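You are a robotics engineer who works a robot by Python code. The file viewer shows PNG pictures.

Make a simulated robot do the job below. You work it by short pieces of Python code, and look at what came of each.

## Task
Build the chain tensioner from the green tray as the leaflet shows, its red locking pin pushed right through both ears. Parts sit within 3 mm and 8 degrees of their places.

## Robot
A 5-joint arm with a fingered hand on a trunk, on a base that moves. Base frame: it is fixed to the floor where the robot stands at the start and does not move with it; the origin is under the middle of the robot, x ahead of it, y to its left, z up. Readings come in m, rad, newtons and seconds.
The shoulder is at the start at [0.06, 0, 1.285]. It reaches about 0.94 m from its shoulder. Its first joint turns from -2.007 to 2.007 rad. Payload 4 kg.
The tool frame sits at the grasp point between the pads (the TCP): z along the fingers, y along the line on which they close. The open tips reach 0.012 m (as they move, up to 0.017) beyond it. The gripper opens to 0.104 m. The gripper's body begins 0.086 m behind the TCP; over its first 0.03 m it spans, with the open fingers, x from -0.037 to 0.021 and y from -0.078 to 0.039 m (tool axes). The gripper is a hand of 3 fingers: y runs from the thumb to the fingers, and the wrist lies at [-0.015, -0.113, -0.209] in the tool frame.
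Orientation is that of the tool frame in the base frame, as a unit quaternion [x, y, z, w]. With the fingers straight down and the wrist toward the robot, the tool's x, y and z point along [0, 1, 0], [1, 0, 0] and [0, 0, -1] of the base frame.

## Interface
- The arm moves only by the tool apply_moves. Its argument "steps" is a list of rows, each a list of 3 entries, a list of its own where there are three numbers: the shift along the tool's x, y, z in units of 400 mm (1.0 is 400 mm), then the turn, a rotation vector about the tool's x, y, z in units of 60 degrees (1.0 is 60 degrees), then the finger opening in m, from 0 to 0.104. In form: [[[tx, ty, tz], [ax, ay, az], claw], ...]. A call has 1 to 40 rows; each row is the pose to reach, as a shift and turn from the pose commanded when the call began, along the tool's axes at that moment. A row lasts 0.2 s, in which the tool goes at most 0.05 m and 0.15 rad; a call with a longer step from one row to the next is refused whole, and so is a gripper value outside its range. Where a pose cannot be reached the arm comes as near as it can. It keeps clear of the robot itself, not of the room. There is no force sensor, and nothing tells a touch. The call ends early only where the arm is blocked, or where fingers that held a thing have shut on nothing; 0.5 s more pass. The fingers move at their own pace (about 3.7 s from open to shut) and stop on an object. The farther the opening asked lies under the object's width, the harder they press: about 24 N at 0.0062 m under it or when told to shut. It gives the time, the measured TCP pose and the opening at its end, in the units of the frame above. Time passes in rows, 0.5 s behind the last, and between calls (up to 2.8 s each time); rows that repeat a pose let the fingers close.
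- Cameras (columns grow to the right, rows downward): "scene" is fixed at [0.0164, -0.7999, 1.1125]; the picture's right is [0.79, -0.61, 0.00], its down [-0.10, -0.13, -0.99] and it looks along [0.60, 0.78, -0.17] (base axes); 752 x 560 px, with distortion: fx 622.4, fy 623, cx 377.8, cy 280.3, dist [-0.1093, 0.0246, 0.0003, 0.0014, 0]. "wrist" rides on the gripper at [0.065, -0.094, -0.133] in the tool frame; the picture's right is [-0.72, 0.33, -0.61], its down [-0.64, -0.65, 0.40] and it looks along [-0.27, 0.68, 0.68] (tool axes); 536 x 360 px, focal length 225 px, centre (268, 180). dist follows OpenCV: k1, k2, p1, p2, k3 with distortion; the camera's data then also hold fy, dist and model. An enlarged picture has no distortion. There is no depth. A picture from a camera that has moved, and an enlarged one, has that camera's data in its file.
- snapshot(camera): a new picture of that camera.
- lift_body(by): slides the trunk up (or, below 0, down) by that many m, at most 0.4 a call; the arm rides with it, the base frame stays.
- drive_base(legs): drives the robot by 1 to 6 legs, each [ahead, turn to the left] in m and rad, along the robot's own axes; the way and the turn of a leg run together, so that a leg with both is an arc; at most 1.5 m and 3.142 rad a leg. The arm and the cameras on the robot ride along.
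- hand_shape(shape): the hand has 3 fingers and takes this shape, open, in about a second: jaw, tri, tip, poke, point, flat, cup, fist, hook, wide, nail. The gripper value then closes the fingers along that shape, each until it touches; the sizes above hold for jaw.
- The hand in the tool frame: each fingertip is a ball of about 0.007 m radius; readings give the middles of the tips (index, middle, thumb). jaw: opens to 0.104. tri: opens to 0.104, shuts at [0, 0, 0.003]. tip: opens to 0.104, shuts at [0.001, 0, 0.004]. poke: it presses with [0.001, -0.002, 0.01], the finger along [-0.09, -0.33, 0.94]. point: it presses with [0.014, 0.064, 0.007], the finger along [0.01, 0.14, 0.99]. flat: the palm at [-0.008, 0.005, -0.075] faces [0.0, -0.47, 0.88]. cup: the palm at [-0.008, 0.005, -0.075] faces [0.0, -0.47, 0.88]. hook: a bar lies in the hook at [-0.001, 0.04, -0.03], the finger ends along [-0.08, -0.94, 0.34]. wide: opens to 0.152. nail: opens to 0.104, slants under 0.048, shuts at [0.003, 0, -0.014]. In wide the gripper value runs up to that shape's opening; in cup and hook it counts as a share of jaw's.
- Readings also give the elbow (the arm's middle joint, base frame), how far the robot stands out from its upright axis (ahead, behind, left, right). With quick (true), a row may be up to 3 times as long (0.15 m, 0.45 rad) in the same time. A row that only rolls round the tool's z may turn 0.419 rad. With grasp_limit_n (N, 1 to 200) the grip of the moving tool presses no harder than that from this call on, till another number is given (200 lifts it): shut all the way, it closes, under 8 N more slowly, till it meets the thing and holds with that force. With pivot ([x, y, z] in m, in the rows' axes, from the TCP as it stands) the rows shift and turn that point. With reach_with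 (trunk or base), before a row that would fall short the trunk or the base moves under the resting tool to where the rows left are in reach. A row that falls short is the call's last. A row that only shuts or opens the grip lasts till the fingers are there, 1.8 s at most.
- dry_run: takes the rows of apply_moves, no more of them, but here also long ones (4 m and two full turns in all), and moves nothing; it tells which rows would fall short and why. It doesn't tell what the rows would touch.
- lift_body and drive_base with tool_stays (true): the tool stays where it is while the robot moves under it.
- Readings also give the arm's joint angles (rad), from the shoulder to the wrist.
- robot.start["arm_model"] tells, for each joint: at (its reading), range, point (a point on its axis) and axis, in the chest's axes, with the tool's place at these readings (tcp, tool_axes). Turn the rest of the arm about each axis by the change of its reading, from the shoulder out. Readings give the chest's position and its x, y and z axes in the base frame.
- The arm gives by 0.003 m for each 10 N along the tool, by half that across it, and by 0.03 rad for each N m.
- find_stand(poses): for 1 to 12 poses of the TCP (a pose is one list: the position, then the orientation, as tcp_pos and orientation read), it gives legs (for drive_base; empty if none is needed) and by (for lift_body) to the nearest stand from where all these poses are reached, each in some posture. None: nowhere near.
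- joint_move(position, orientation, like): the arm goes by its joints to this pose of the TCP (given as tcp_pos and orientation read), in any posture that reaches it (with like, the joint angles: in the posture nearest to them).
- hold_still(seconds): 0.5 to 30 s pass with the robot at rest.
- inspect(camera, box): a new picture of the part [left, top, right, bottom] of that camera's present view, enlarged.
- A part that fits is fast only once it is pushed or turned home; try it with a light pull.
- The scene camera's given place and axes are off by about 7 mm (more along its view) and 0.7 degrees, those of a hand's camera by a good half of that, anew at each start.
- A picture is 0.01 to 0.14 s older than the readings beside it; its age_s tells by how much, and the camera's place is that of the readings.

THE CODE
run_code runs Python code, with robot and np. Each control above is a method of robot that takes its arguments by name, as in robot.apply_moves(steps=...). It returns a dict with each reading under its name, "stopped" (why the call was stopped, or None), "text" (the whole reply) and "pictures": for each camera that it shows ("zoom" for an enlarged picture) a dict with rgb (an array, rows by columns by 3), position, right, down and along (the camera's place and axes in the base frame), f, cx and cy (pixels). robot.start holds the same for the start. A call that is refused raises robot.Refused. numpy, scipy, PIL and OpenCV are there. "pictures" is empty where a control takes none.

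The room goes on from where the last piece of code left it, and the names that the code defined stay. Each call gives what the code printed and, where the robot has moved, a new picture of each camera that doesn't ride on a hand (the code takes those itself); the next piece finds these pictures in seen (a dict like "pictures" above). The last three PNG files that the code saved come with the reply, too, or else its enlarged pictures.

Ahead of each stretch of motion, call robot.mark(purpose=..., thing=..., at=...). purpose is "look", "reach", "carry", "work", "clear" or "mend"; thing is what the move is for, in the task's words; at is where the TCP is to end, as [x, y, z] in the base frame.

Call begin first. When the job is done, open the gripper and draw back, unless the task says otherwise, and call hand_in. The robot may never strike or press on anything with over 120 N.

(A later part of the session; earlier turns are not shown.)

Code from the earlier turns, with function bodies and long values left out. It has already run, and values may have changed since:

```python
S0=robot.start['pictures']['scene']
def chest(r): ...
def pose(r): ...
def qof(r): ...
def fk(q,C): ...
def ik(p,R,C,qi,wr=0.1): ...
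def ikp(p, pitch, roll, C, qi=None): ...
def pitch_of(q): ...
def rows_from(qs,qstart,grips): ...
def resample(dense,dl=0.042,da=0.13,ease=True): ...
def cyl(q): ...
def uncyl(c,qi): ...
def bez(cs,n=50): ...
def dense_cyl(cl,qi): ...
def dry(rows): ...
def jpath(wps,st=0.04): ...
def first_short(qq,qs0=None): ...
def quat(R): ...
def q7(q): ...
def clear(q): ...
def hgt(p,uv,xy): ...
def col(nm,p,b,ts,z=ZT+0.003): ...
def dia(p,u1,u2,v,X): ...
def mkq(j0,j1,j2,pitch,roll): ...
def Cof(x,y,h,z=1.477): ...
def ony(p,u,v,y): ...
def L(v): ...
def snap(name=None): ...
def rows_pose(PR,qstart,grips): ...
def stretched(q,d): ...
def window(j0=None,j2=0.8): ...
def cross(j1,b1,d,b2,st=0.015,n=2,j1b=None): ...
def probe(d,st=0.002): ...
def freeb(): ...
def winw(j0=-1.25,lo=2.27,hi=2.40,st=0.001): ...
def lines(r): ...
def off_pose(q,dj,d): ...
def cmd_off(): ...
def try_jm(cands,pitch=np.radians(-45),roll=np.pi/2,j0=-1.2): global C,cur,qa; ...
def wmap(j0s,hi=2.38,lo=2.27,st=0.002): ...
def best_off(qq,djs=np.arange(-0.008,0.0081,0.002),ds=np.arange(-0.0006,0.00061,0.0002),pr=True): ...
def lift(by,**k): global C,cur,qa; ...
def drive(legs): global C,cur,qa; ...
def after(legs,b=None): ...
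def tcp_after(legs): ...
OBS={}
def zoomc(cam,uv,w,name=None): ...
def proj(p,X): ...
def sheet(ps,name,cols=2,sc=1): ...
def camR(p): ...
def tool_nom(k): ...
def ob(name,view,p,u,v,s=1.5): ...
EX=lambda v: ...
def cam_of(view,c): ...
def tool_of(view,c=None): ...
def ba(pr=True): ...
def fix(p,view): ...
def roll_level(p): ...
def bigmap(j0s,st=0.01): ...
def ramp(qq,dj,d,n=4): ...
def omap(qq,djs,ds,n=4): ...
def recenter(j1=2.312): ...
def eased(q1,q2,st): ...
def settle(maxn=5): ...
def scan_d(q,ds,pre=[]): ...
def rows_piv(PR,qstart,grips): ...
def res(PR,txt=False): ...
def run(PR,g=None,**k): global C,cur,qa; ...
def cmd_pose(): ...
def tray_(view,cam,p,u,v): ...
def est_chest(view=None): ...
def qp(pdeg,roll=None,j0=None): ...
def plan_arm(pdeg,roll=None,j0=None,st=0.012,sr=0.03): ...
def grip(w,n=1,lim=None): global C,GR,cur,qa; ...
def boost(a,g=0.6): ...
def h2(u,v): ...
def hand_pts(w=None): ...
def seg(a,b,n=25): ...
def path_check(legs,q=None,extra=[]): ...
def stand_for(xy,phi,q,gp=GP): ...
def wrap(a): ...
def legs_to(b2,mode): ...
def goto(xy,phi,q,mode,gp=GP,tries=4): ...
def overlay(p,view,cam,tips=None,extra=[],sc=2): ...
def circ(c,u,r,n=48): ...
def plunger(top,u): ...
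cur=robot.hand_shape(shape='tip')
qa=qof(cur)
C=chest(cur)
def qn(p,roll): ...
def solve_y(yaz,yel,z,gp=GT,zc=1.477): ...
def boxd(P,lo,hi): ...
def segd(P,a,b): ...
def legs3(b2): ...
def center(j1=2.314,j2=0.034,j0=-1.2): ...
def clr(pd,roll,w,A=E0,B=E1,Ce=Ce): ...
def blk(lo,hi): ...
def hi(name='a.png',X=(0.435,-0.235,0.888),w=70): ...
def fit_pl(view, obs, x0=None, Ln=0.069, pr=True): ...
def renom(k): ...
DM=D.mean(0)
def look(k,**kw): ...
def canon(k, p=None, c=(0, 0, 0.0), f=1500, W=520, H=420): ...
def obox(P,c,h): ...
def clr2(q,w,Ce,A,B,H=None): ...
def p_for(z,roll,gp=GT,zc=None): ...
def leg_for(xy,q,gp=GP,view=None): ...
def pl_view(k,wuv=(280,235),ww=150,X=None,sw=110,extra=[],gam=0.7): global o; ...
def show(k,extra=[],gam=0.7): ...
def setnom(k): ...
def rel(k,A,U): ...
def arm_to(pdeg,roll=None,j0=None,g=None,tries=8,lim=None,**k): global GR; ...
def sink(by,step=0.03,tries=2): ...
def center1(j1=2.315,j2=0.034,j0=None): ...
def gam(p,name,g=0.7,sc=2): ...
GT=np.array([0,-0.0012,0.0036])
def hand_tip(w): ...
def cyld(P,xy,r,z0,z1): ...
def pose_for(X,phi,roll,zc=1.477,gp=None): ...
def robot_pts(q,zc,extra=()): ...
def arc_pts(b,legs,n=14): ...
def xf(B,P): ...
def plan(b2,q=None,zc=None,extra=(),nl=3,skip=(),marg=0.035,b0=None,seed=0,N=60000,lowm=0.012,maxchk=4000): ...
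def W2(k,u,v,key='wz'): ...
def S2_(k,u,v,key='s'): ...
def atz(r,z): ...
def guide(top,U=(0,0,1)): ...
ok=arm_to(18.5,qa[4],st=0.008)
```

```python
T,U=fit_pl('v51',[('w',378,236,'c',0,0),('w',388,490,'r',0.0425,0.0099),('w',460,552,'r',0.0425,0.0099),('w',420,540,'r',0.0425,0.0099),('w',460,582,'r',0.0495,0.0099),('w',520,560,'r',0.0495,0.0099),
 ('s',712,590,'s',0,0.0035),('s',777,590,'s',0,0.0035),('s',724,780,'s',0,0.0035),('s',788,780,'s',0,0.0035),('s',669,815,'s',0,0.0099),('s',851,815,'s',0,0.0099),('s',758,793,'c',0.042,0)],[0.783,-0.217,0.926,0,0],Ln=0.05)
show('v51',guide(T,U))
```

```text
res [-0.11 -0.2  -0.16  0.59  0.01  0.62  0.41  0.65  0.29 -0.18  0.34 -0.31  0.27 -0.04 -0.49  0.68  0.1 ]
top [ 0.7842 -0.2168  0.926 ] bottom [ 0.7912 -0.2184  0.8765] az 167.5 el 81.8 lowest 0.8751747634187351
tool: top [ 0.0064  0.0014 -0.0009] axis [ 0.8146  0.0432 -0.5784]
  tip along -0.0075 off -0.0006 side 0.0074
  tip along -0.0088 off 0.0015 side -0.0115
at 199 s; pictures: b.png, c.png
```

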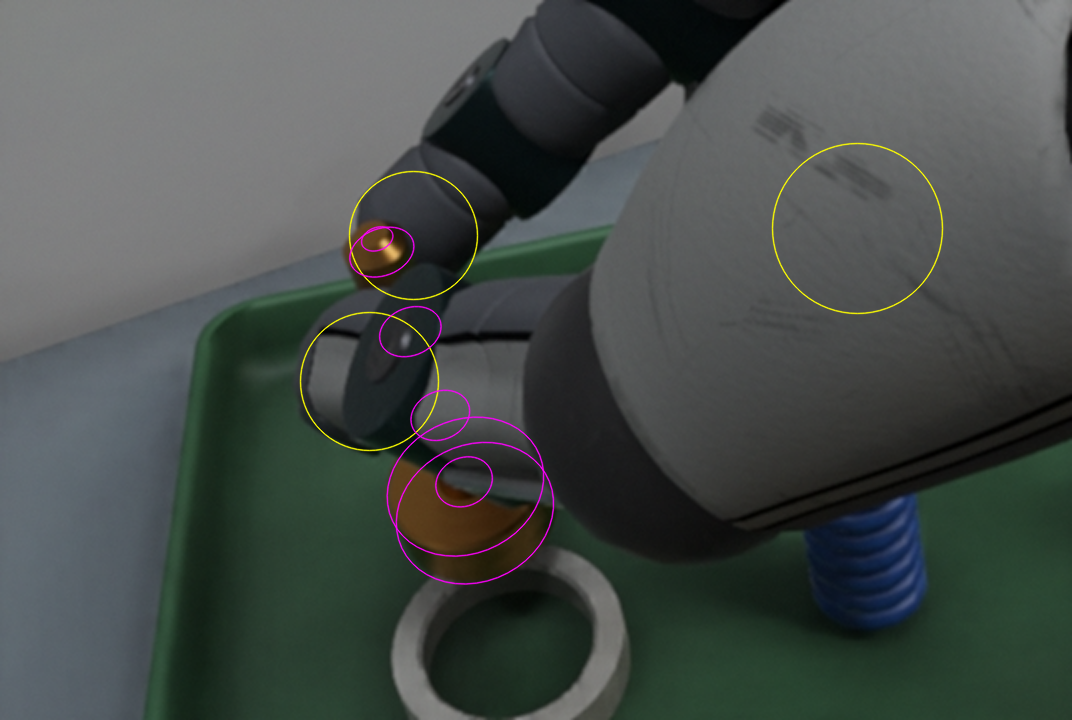

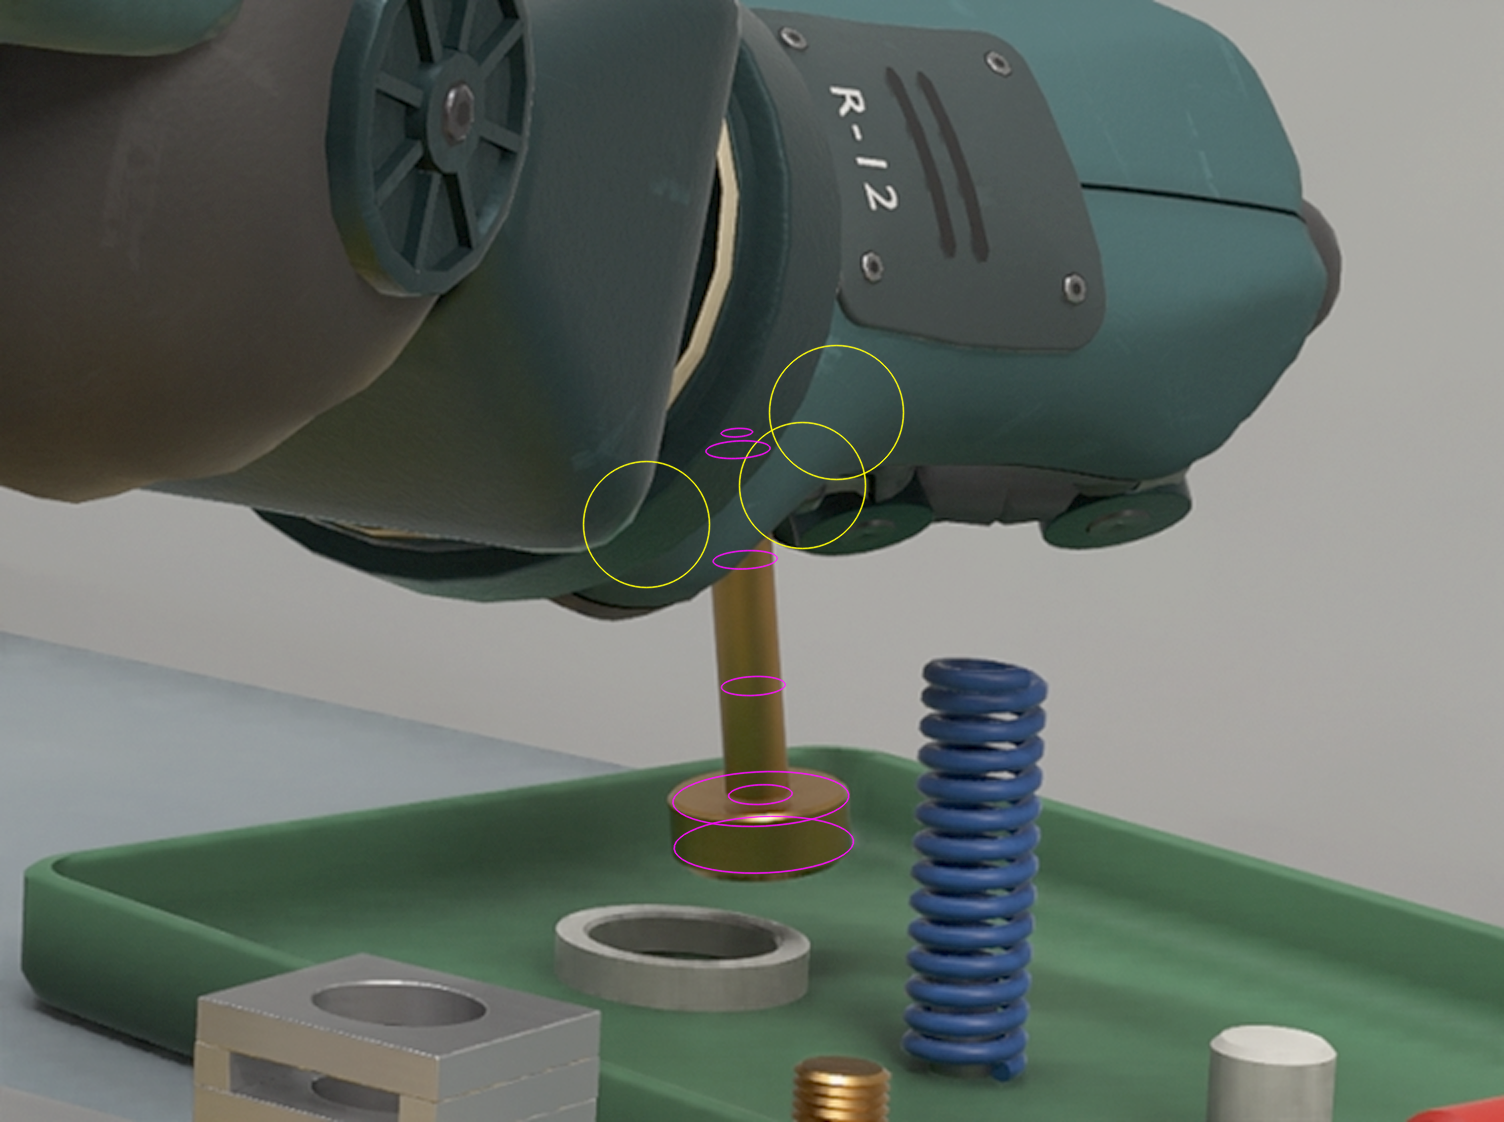

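```python
Tg,Ug=(lambda pt,Rt:(Rt.T@(T-pt),Rt.T@U))(*tool_of('v51'))
ph=zoomc('scene',proj(fix(S0,'S'),np.array([0.401,0.125,0.91])),110);gam(ph,'a.png')
pl=zoomc('scene',(310,235),180);gam(pl,'b.png')
for p in (0,4,8,11,14,18.5,21.5):
    q=qp(p);pp,R=fk(q,C);print(p,'roll %.1f'%np.degrees(q[4]),'up',R[2],'ang %.1f'%np.degrees(np.arctan2(-R[2,2],R[2,0])),'pinch',pp+R@GT,'zaz %.1f'%np.degrees(np.arctan2(R[1,2],R[0,2])),'disc',pp+R@(Tg-Ug*0.05))
print(DM)
```

```text
0 roll 90.0 up [ 1. -0. -0.] ang 0.0 pinch [ 0.7981 -0.216   1.0133] zaz 49.1 disc [ 0.8144 -0.1978  0.979 ]
4 roll 87.0 up [ 0.9962 -0.     -0.0874] ang 5.0 pinch [ 0.7983 -0.2152  0.9946] zaz 49.2 disc [ 0.8125 -0.1993  0.9583]
8 roll 83.9 up [ 0.9847 -0.     -0.1743] ang 10.0 pinch [ 0.7971 -0.2148  0.976 ] zaz 49.5 disc [ 0.8091 -0.2013  0.9379]
11 roll 81.6 up [ 0.971  -0.     -0.2389] ang 13.8 pinch [ 0.7952 -0.2147  0.962 ] zaz 49.9 disc [ 0.8055 -0.2031  0.9228]
14 roll 79.2 up [ 0.953  -0.     -0.3029] ang 17.6 pinch [ 0.7926 -0.2149  0.9481] zaz 50.4 disc [ 0.8011 -0.2053  0.908 ]
18.5 roll 75.4 up [ 0.9177 -0.     -0.3973] ang 23.4 pinch [ 0.7871 -0.2157  0.9275] zaz 51.5 disc [ 0.7929 -0.2091  0.8863]
21.5 roll 72.7 up [ 0.8885 -0.     -0.4589] ang 27.3 pinch [ 0.7825 -0.2165  0.9139] zaz 52.4 disc [ 0.7864 -0.212   0.8722]
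[ 0.0012 -0.0004 -0.0009 -0.0005  0.0012 -0.0002  0.0003  0.0004 -0.0002]
at 199 s; pictures: a.png, b.png
```

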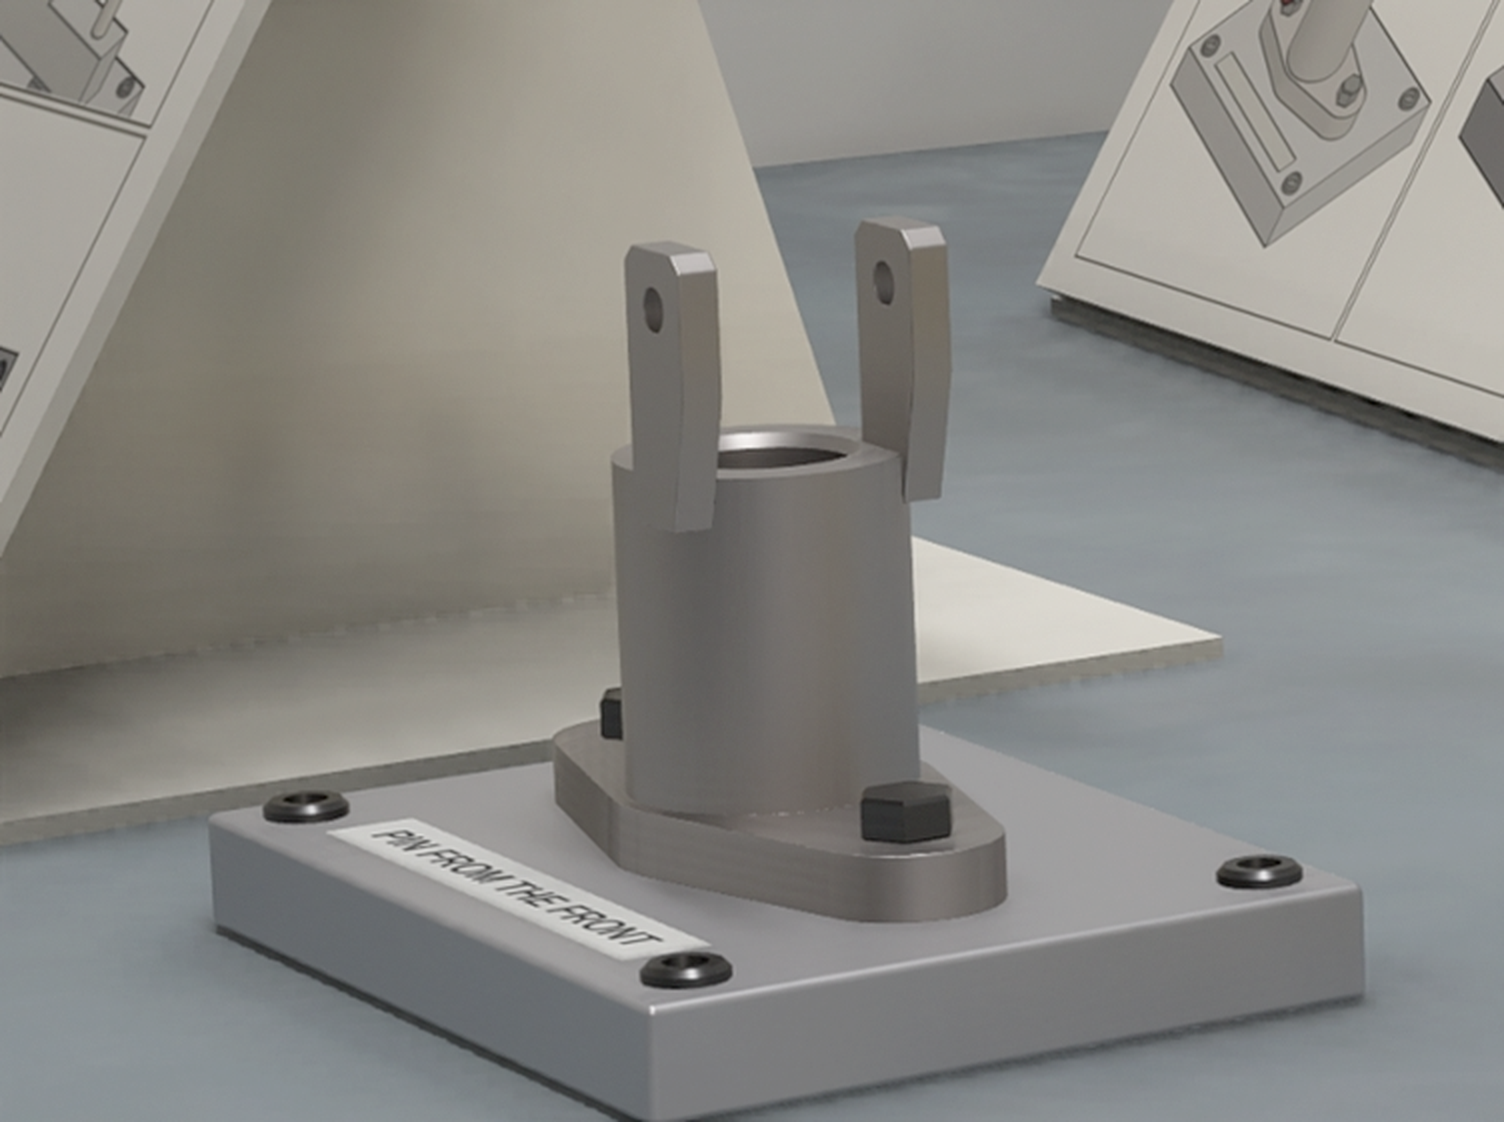

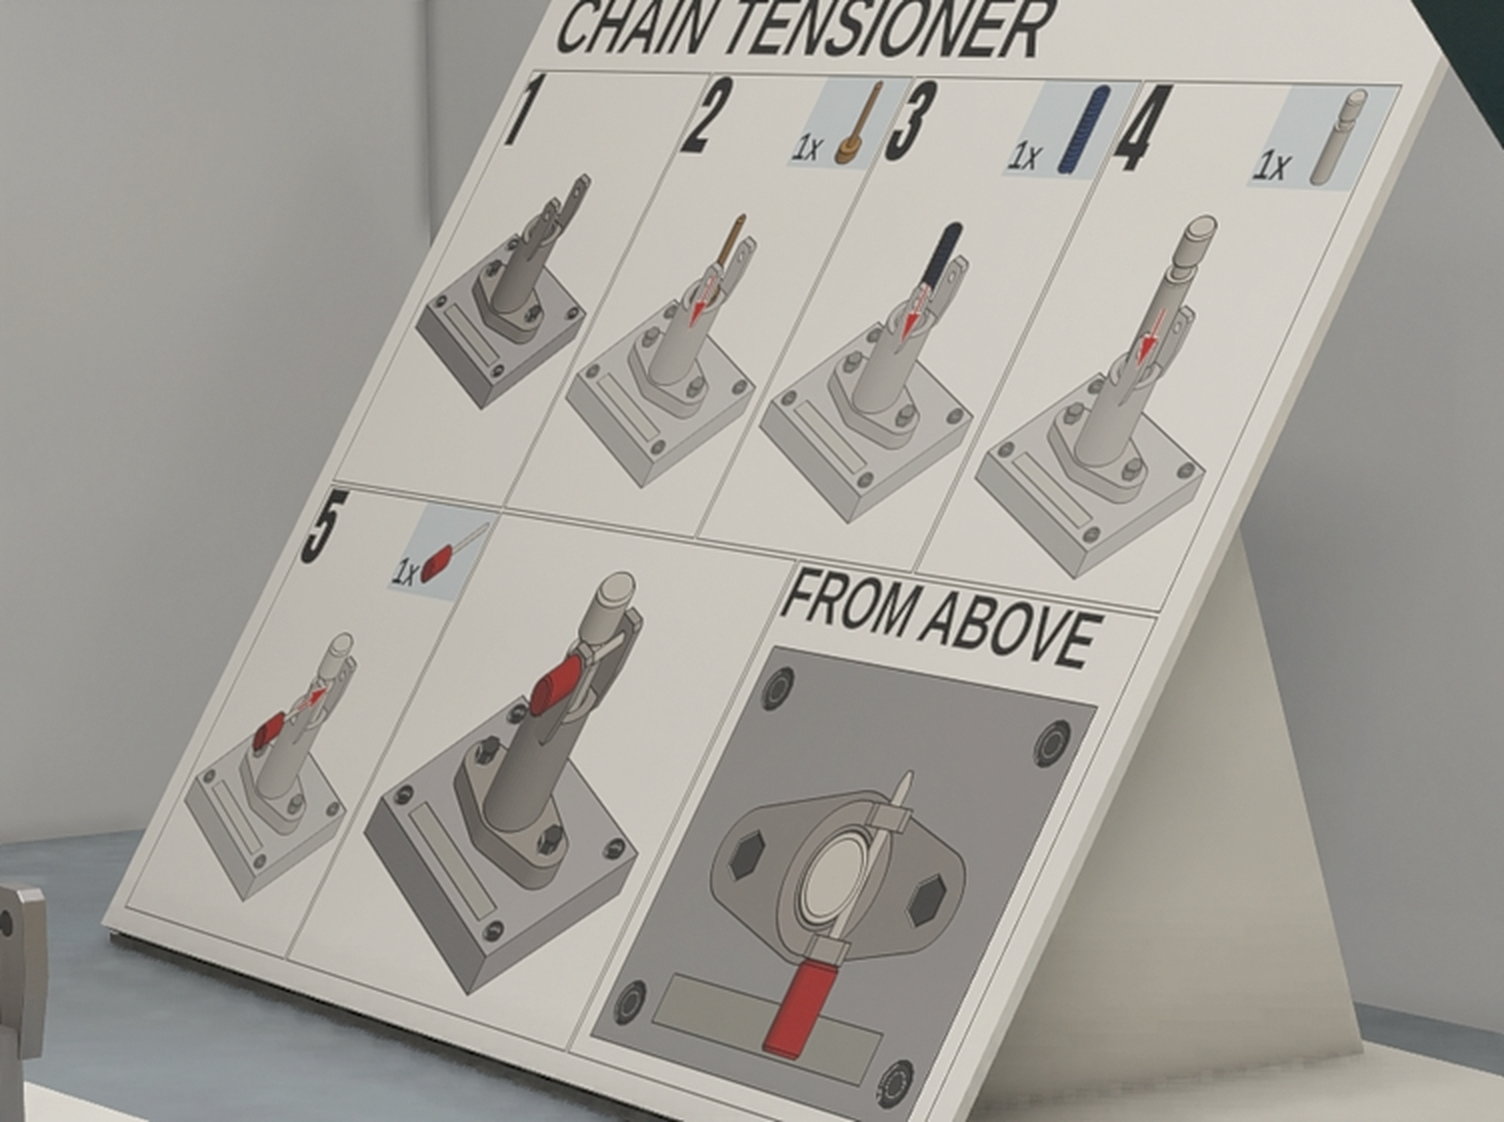

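```python
HO=np.array([0.401,0.125,0.922])
gD=Tg-Ug*0.05
for phi in (-10,-7,-4):
    print(phi,stand_for(HO+[-0.003,-0.005,0],phi,qp(8.5,j0=-1.21),gD))
b2=stand_for(HO+[-0.003,-0.005,0],-7,qp(8.5,j0=-1.206),gD)
qc=qp(2.0)
ex=[np.r_[Tg-Ug*0.046,0.011]]
print(cur['robot x, y, heading'])
for nl in (2,3):
  for sd in (0,1):
    try:
        lg=plan(b2,qc,extra=ex,nl=nl,seed=sd,skip=('housing',));print(nl,sd,np.round(lg,4).tolist() if lg is not None else None)
        if lg is not None:path_check(lg,qc,ex)
    except Exception as e:print(nl,sd,'err',e)
```

```text
-10 [-0.3645  0.2605 -1.3845]
-7 [-0.3708  0.2204 -1.3322]
-4 [-0.375   0.18   -1.2798]
[0.0505, -0.3539, -0.994]
cost 1.46 [[0.094, 0.479], [-0.829, -0.814]]
 tcp [[0.81, -0.13], [0.78, -0.04], [0.74, 0.05], [0.62, 0.03], [0.5, 0.04], [0.4, 0.09]]
2 0 [[0.0938, 0.4794], [-0.8295, -0.8135]]
{'leafFR': 0.114, 'leafCT': 0.031, 'inj': 0.039, 'rail': 0.048, 'housing': 0.013, 'wall': 0.07, 'plunger': 0.102, 'cam': 0.641, 'right': 0.263, 'lwall': 0.529} base-wall 0.079 column-edge 0.052 end [-0.3696  0.225  -1.3282]
cost 1.46 [[0.094, 0.479], [-0.829, -0.813]]
 tcp [[0.81, -0.13], [0.78, -0.04], [0.74, 0.05], [0.62, 0.03], [0.5, 0.04], [0.4, 0.09]]
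2 1 [[0.0937, 0.4793], [-0.8293, -0.8135]]
{'leafFR': 0.114, 'leafCT': 0.031, 'inj': 0.039, 'rail': 0.048, 'housing': 0.013, 'wall': 0.07, 'plunger': 0.103, 'cam': 0.641, 'right': 0.263, 'lwall': 0.529} base-wall 0.079 column-edge 0.052 end [-0.3696  0.225  -1.3282]
cost 1.20 [[-0.063, 0.228], [-0.327, -0.083], [-0.335, -0.479]]
 tcp [[0.79, -0.16], [0.76, -0.08], [0.73, -0.01], [0.66, 0.05], [0.59, 0.1], [0.52, 0.16], [0.49, 0.13], [0.44, 0.11], [0.4, 0.09]]
3 0 [[-0.063, 0.2279], [-0.3273, -0.0829], [-0.335, -0.4791]]
{'leafFR': 0.086, 'leafCT': 0.031, 'inj': 0.022, 'rail': 0.048, 'housing': 0.018, 'wall': 0.07, 'plunger': 0.098, 'cam': 0.641, 'right': 0.263, 'lwall': 0.487} base-wall 0.079 column-edge 0.118 end [-0.3696  0.225  -1.3282]
cost 1.20 [[-0.071, 0.233], [-0.348, -0.114], [-0.306, -0.453]]
 tcp [[0.79, -0.15], [0.76, -0.08], [0.72, -0.0], [0.65, 0.05], [0.58, 0.11], [0.51, 0.17], [0.48, 0.14], [0.44, 0.11], [0.4, 0.09]]
3 1 [[-0.0712, 0.2332], [-0.3476, -0.1144], [-0.3061, -0.4529]]
{'leafFR': 0.076, 'leafCT': 0.031, 'inj': 0.022, 'rail': 0.048, 'housing': 0.018, 'wall': 0.07, 'plunger': 0.097, 'cam': 0.641, 'right': 0.263, 'lwall': 0.482} base-wall 0.079 column-edge 0.118 end [-0.3696  0.225  -1.3282]
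at 199 s; pictures: none, as the robot has not moved
```

```python
for sd in (0,1,2):
    lg=plan(b2,qc,extra=ex,nl=3,seed=sd,skip=('housing',),marg=0.065);print(sd,np.round(lg,4).tolist())
    path_check(lg,qc,ex)
print(b2)
```

```text
cost 1.36 [[0.076, 0.312], [-0.622, -0.358], [-0.18, -0.288]]
 tcp [[0.81, -0.17], [0.81, -0.11], [0.79, -0.06], [0.68, -0.0], [0.57, 0.07], [0.47, 0.15], [0.45, 0.13], [0.42, 0.11], [0.4, 0.09]]
0 [[0.0756, 0.3122], [-0.6218, -0.3584], [-0.1795, -0.2879]]
{'leafFR': 0.074, 'leafCT': 0.061, 'inj': 0.022, 'rail': 0.048, 'housing': 0.018, 'wall': 0.07, 'plunger': 0.091, 'cam': 0.641, 'right': 0.263, 'lwall': 0.5} base-wall 0.079 column-edge 0.067 end [-0.3696  0.225  -1.3282]
cost 1.37 [[0.081, 0.295], [-0.605, -0.312], [-0.201, -0.317]]
 tcp [[0.82, -0.18], [0.81, -0.12], [0.8, -0.07], [0.68, -0.01], [0.58, 0.07], [0.48, 0.15], [0.45, 0.13], [0.43, 0.11], [0.4, 0.09]]
1 [[0.0811, 0.2948], [-0.6053, -0.3122], [-0.2011, -0.3168]]
{'leafFR': 0.074, 'leafCT': 0.061, 'inj': 0.022, 'rail': 0.048, 'housing': 0.018, 'wall': 0.069, 'plunger': 0.089, 'cam': 0.641, 'right': 0.263, 'lwall': 0.496} base-wall 0.079 column-edge 0.064 end [-0.3696  0.225  -1.3282]
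none
Traceback (most recent call last):
  File "code181", line 2, in <module>
    lg=plan(b2,qc,extra=ex,nl=3,seed=sd,skip=('housing',),marg=0.065);print(sd,np.round(lg,4).tolist())
                                                                               ~~~~~~~~^^^^^^
TypeError: unsupported operand type(s) for *: 'NoneType' and 'float'
at 199 s; pictures: none, as the robot has not moved
```

```python
ok=arm_to(2.0,st=0.012);print(ok)
pl_view('v52')
sheet([canon('v51'),canon('v52')],'a.png')
```

```text
rows 24 ok dj -0.002..0.001 bad 0 want -0.0005 use -0.0005 d -0.00003
[-1.208  2.309  0.045 -0.651  1.377] pitch 7.6 [0.7943, -0.2153, 0.9727] 0.0006 ["stopped in row 18: the arm was blocked (arm near the robot's body); the commanded pose is now the measured one"]
  rows 9 ok dj -0.001..0.004 bad 0 want -0.0006 use 0.0015 d -0.00034
[-1.208  2.313  0.04  -0.749  1.545] pitch 1.9 [0.7957, -0.2179, 1.0041] 0.0006 []
True
idx [0.0004, 0.0084, 0.0041] [ 0.8041 -0.2199  1.0041]
mid [-0.0094, -0.0046, -0.0532] [ 0.7566 -0.2551  0.9966]
thumb [-0.0002, -0.0104, 0.0038] [ 0.7897 -0.2079  1.0035]
at 206 s; pictures: scene, b.png, c.png, a.png
```

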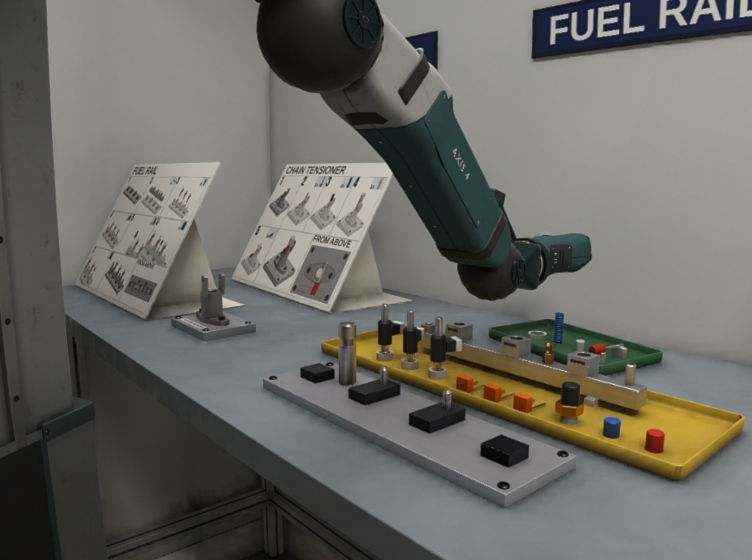

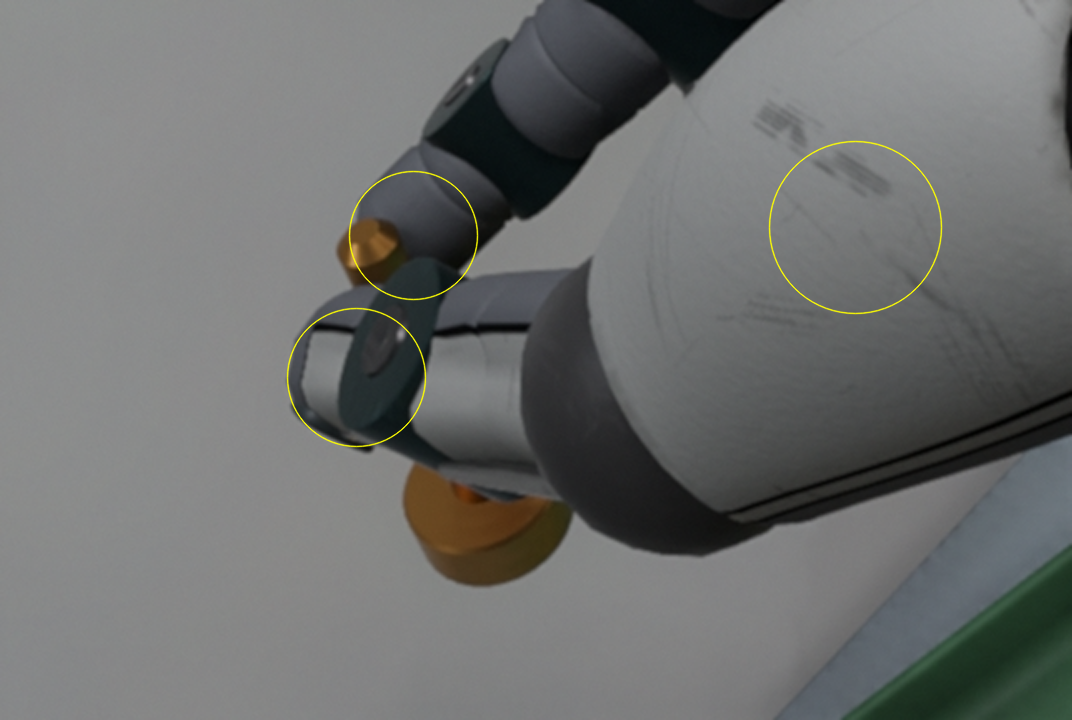

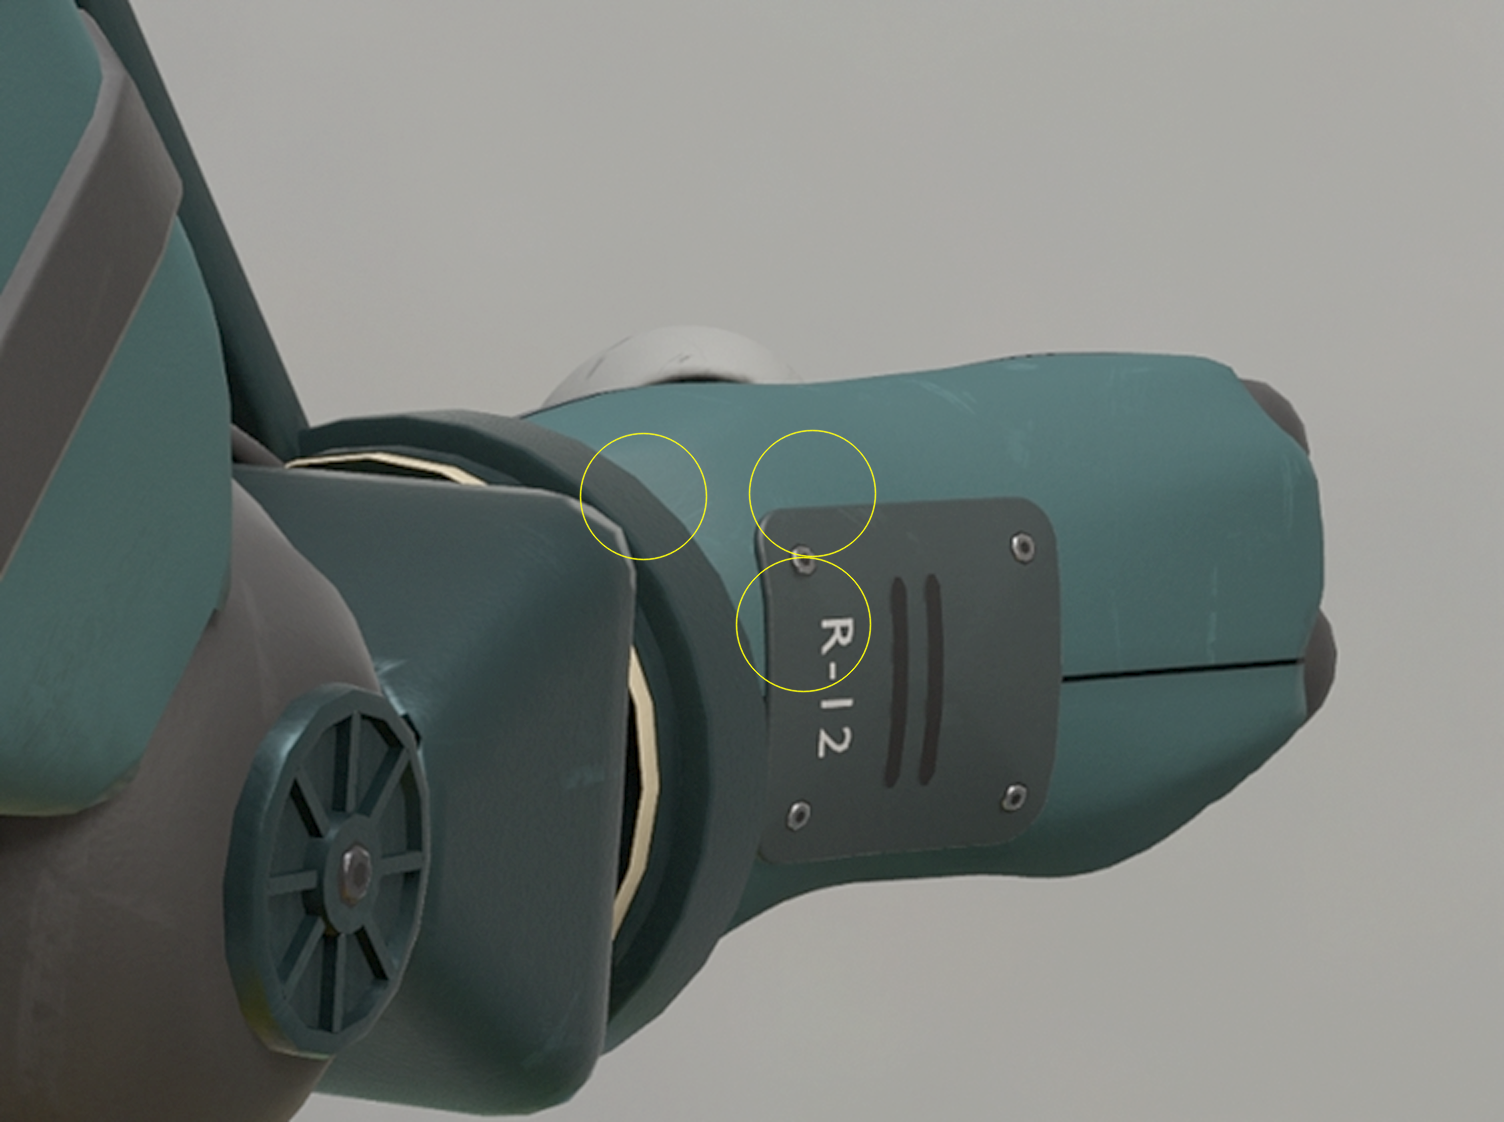

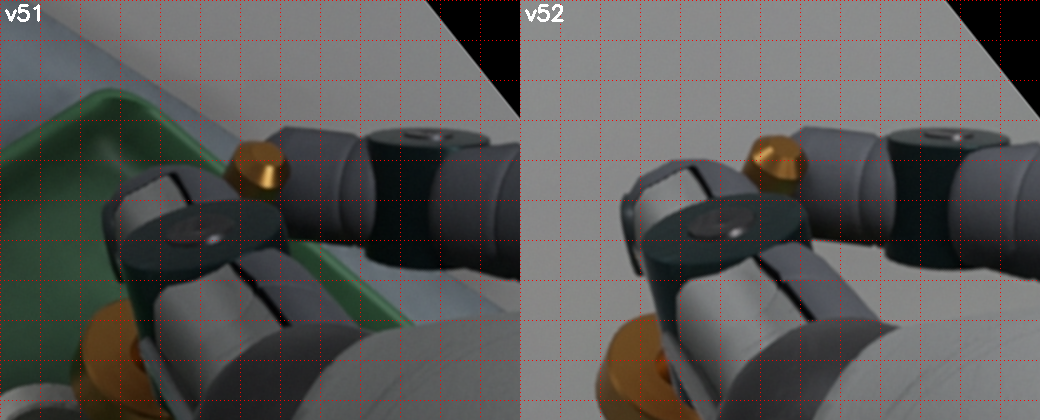

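```python
lg=[[0.0756, 0.3122], [-0.6218, -0.3584], [-0.1795, -0.2879]]
drive(lg)
pl_view('v53',wuv=(295,260),ww=170,X=[0.401,0.125,0.955],sw=130)
sheet([canon('v52'),canon('v53')],'d.png')
```

```text
drive [-0.3816, 0.2227, -1.33] [-1.208  2.32   0.026 -0.742  1.545] [0.3709, 0.111, 1.0025] [] dt 6.2
idx [0.0004, 0.0084, 0.0041] [0.3783 0.1059 1.0042]
mid [-0.0094, -0.0046, -0.0532] [0.3219 0.0883 0.9968]
thumb [-0.0002, -0.0104, 0.0038] [0.3687 0.122  1.0036]
at 212 s; pictures: scene, b.png, c.png, d.png
```

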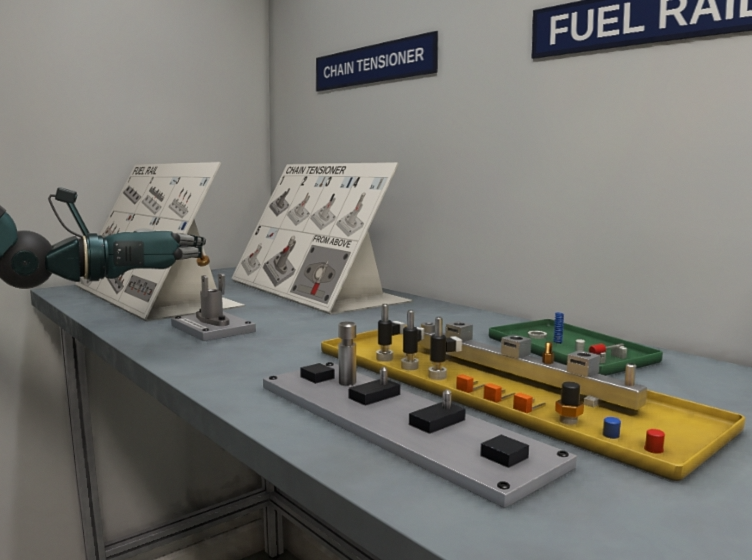

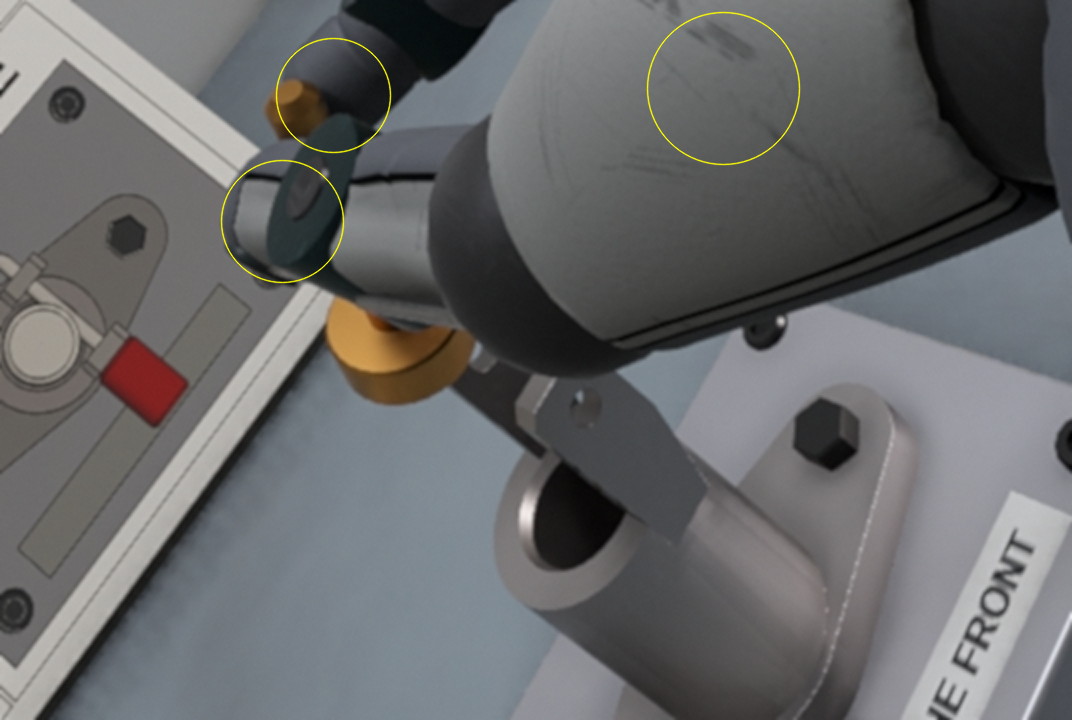

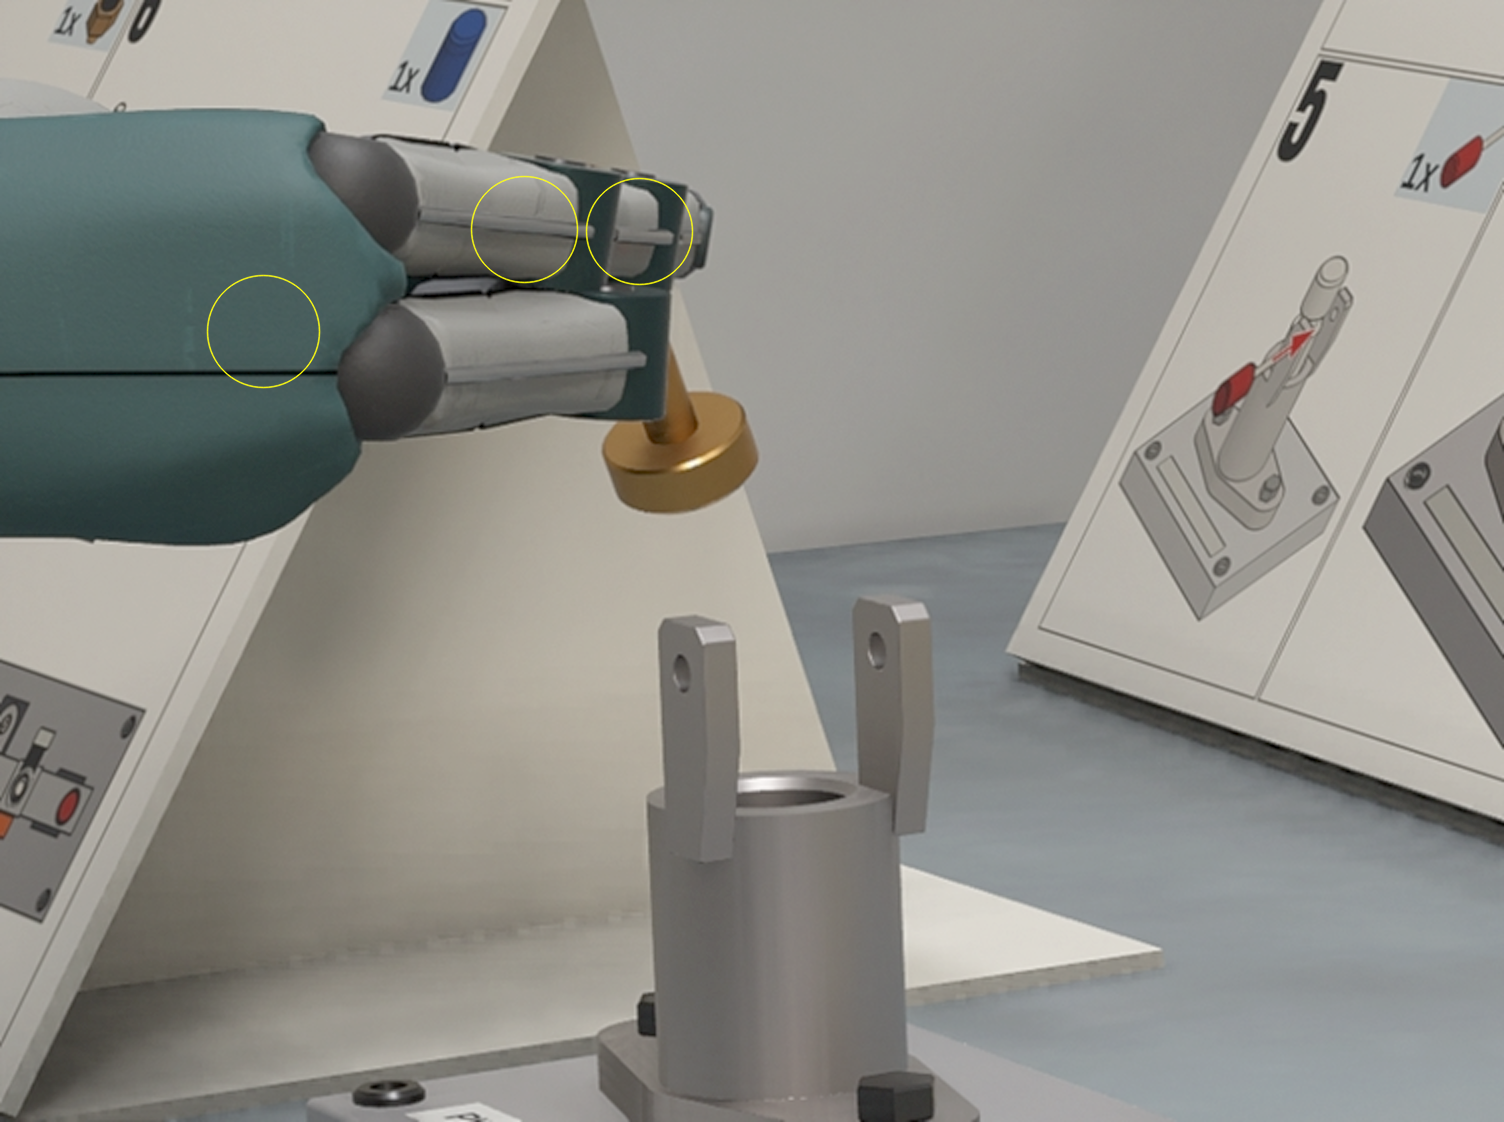

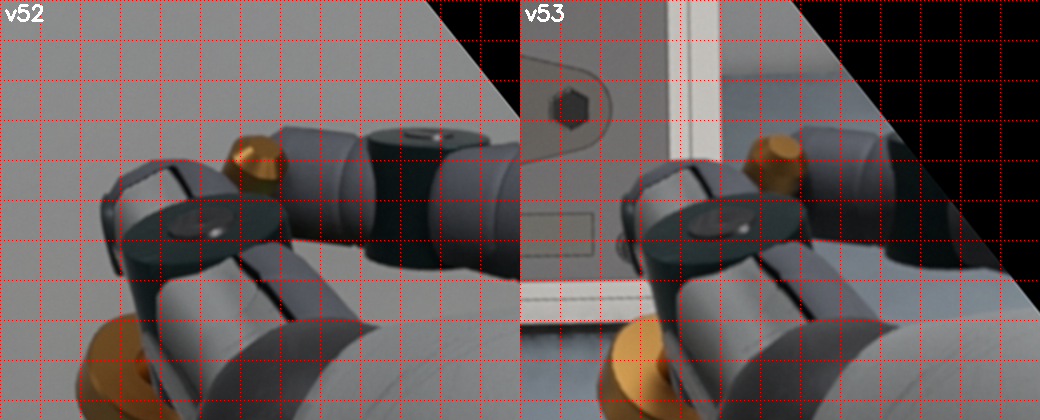

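```python
o=OBS['v53']
o['w2']=zoomc('wrist',(335,300),170);gam(o['w2'],'a.png')
o['w3']=zoomc('wrist',(297,268),90);gam(o['w3'],'b.png')
o['s2']=ph
gam(o['w'],'c.png')
```

```text
at 212 s; pictures: a.png, b.png, c.png
```

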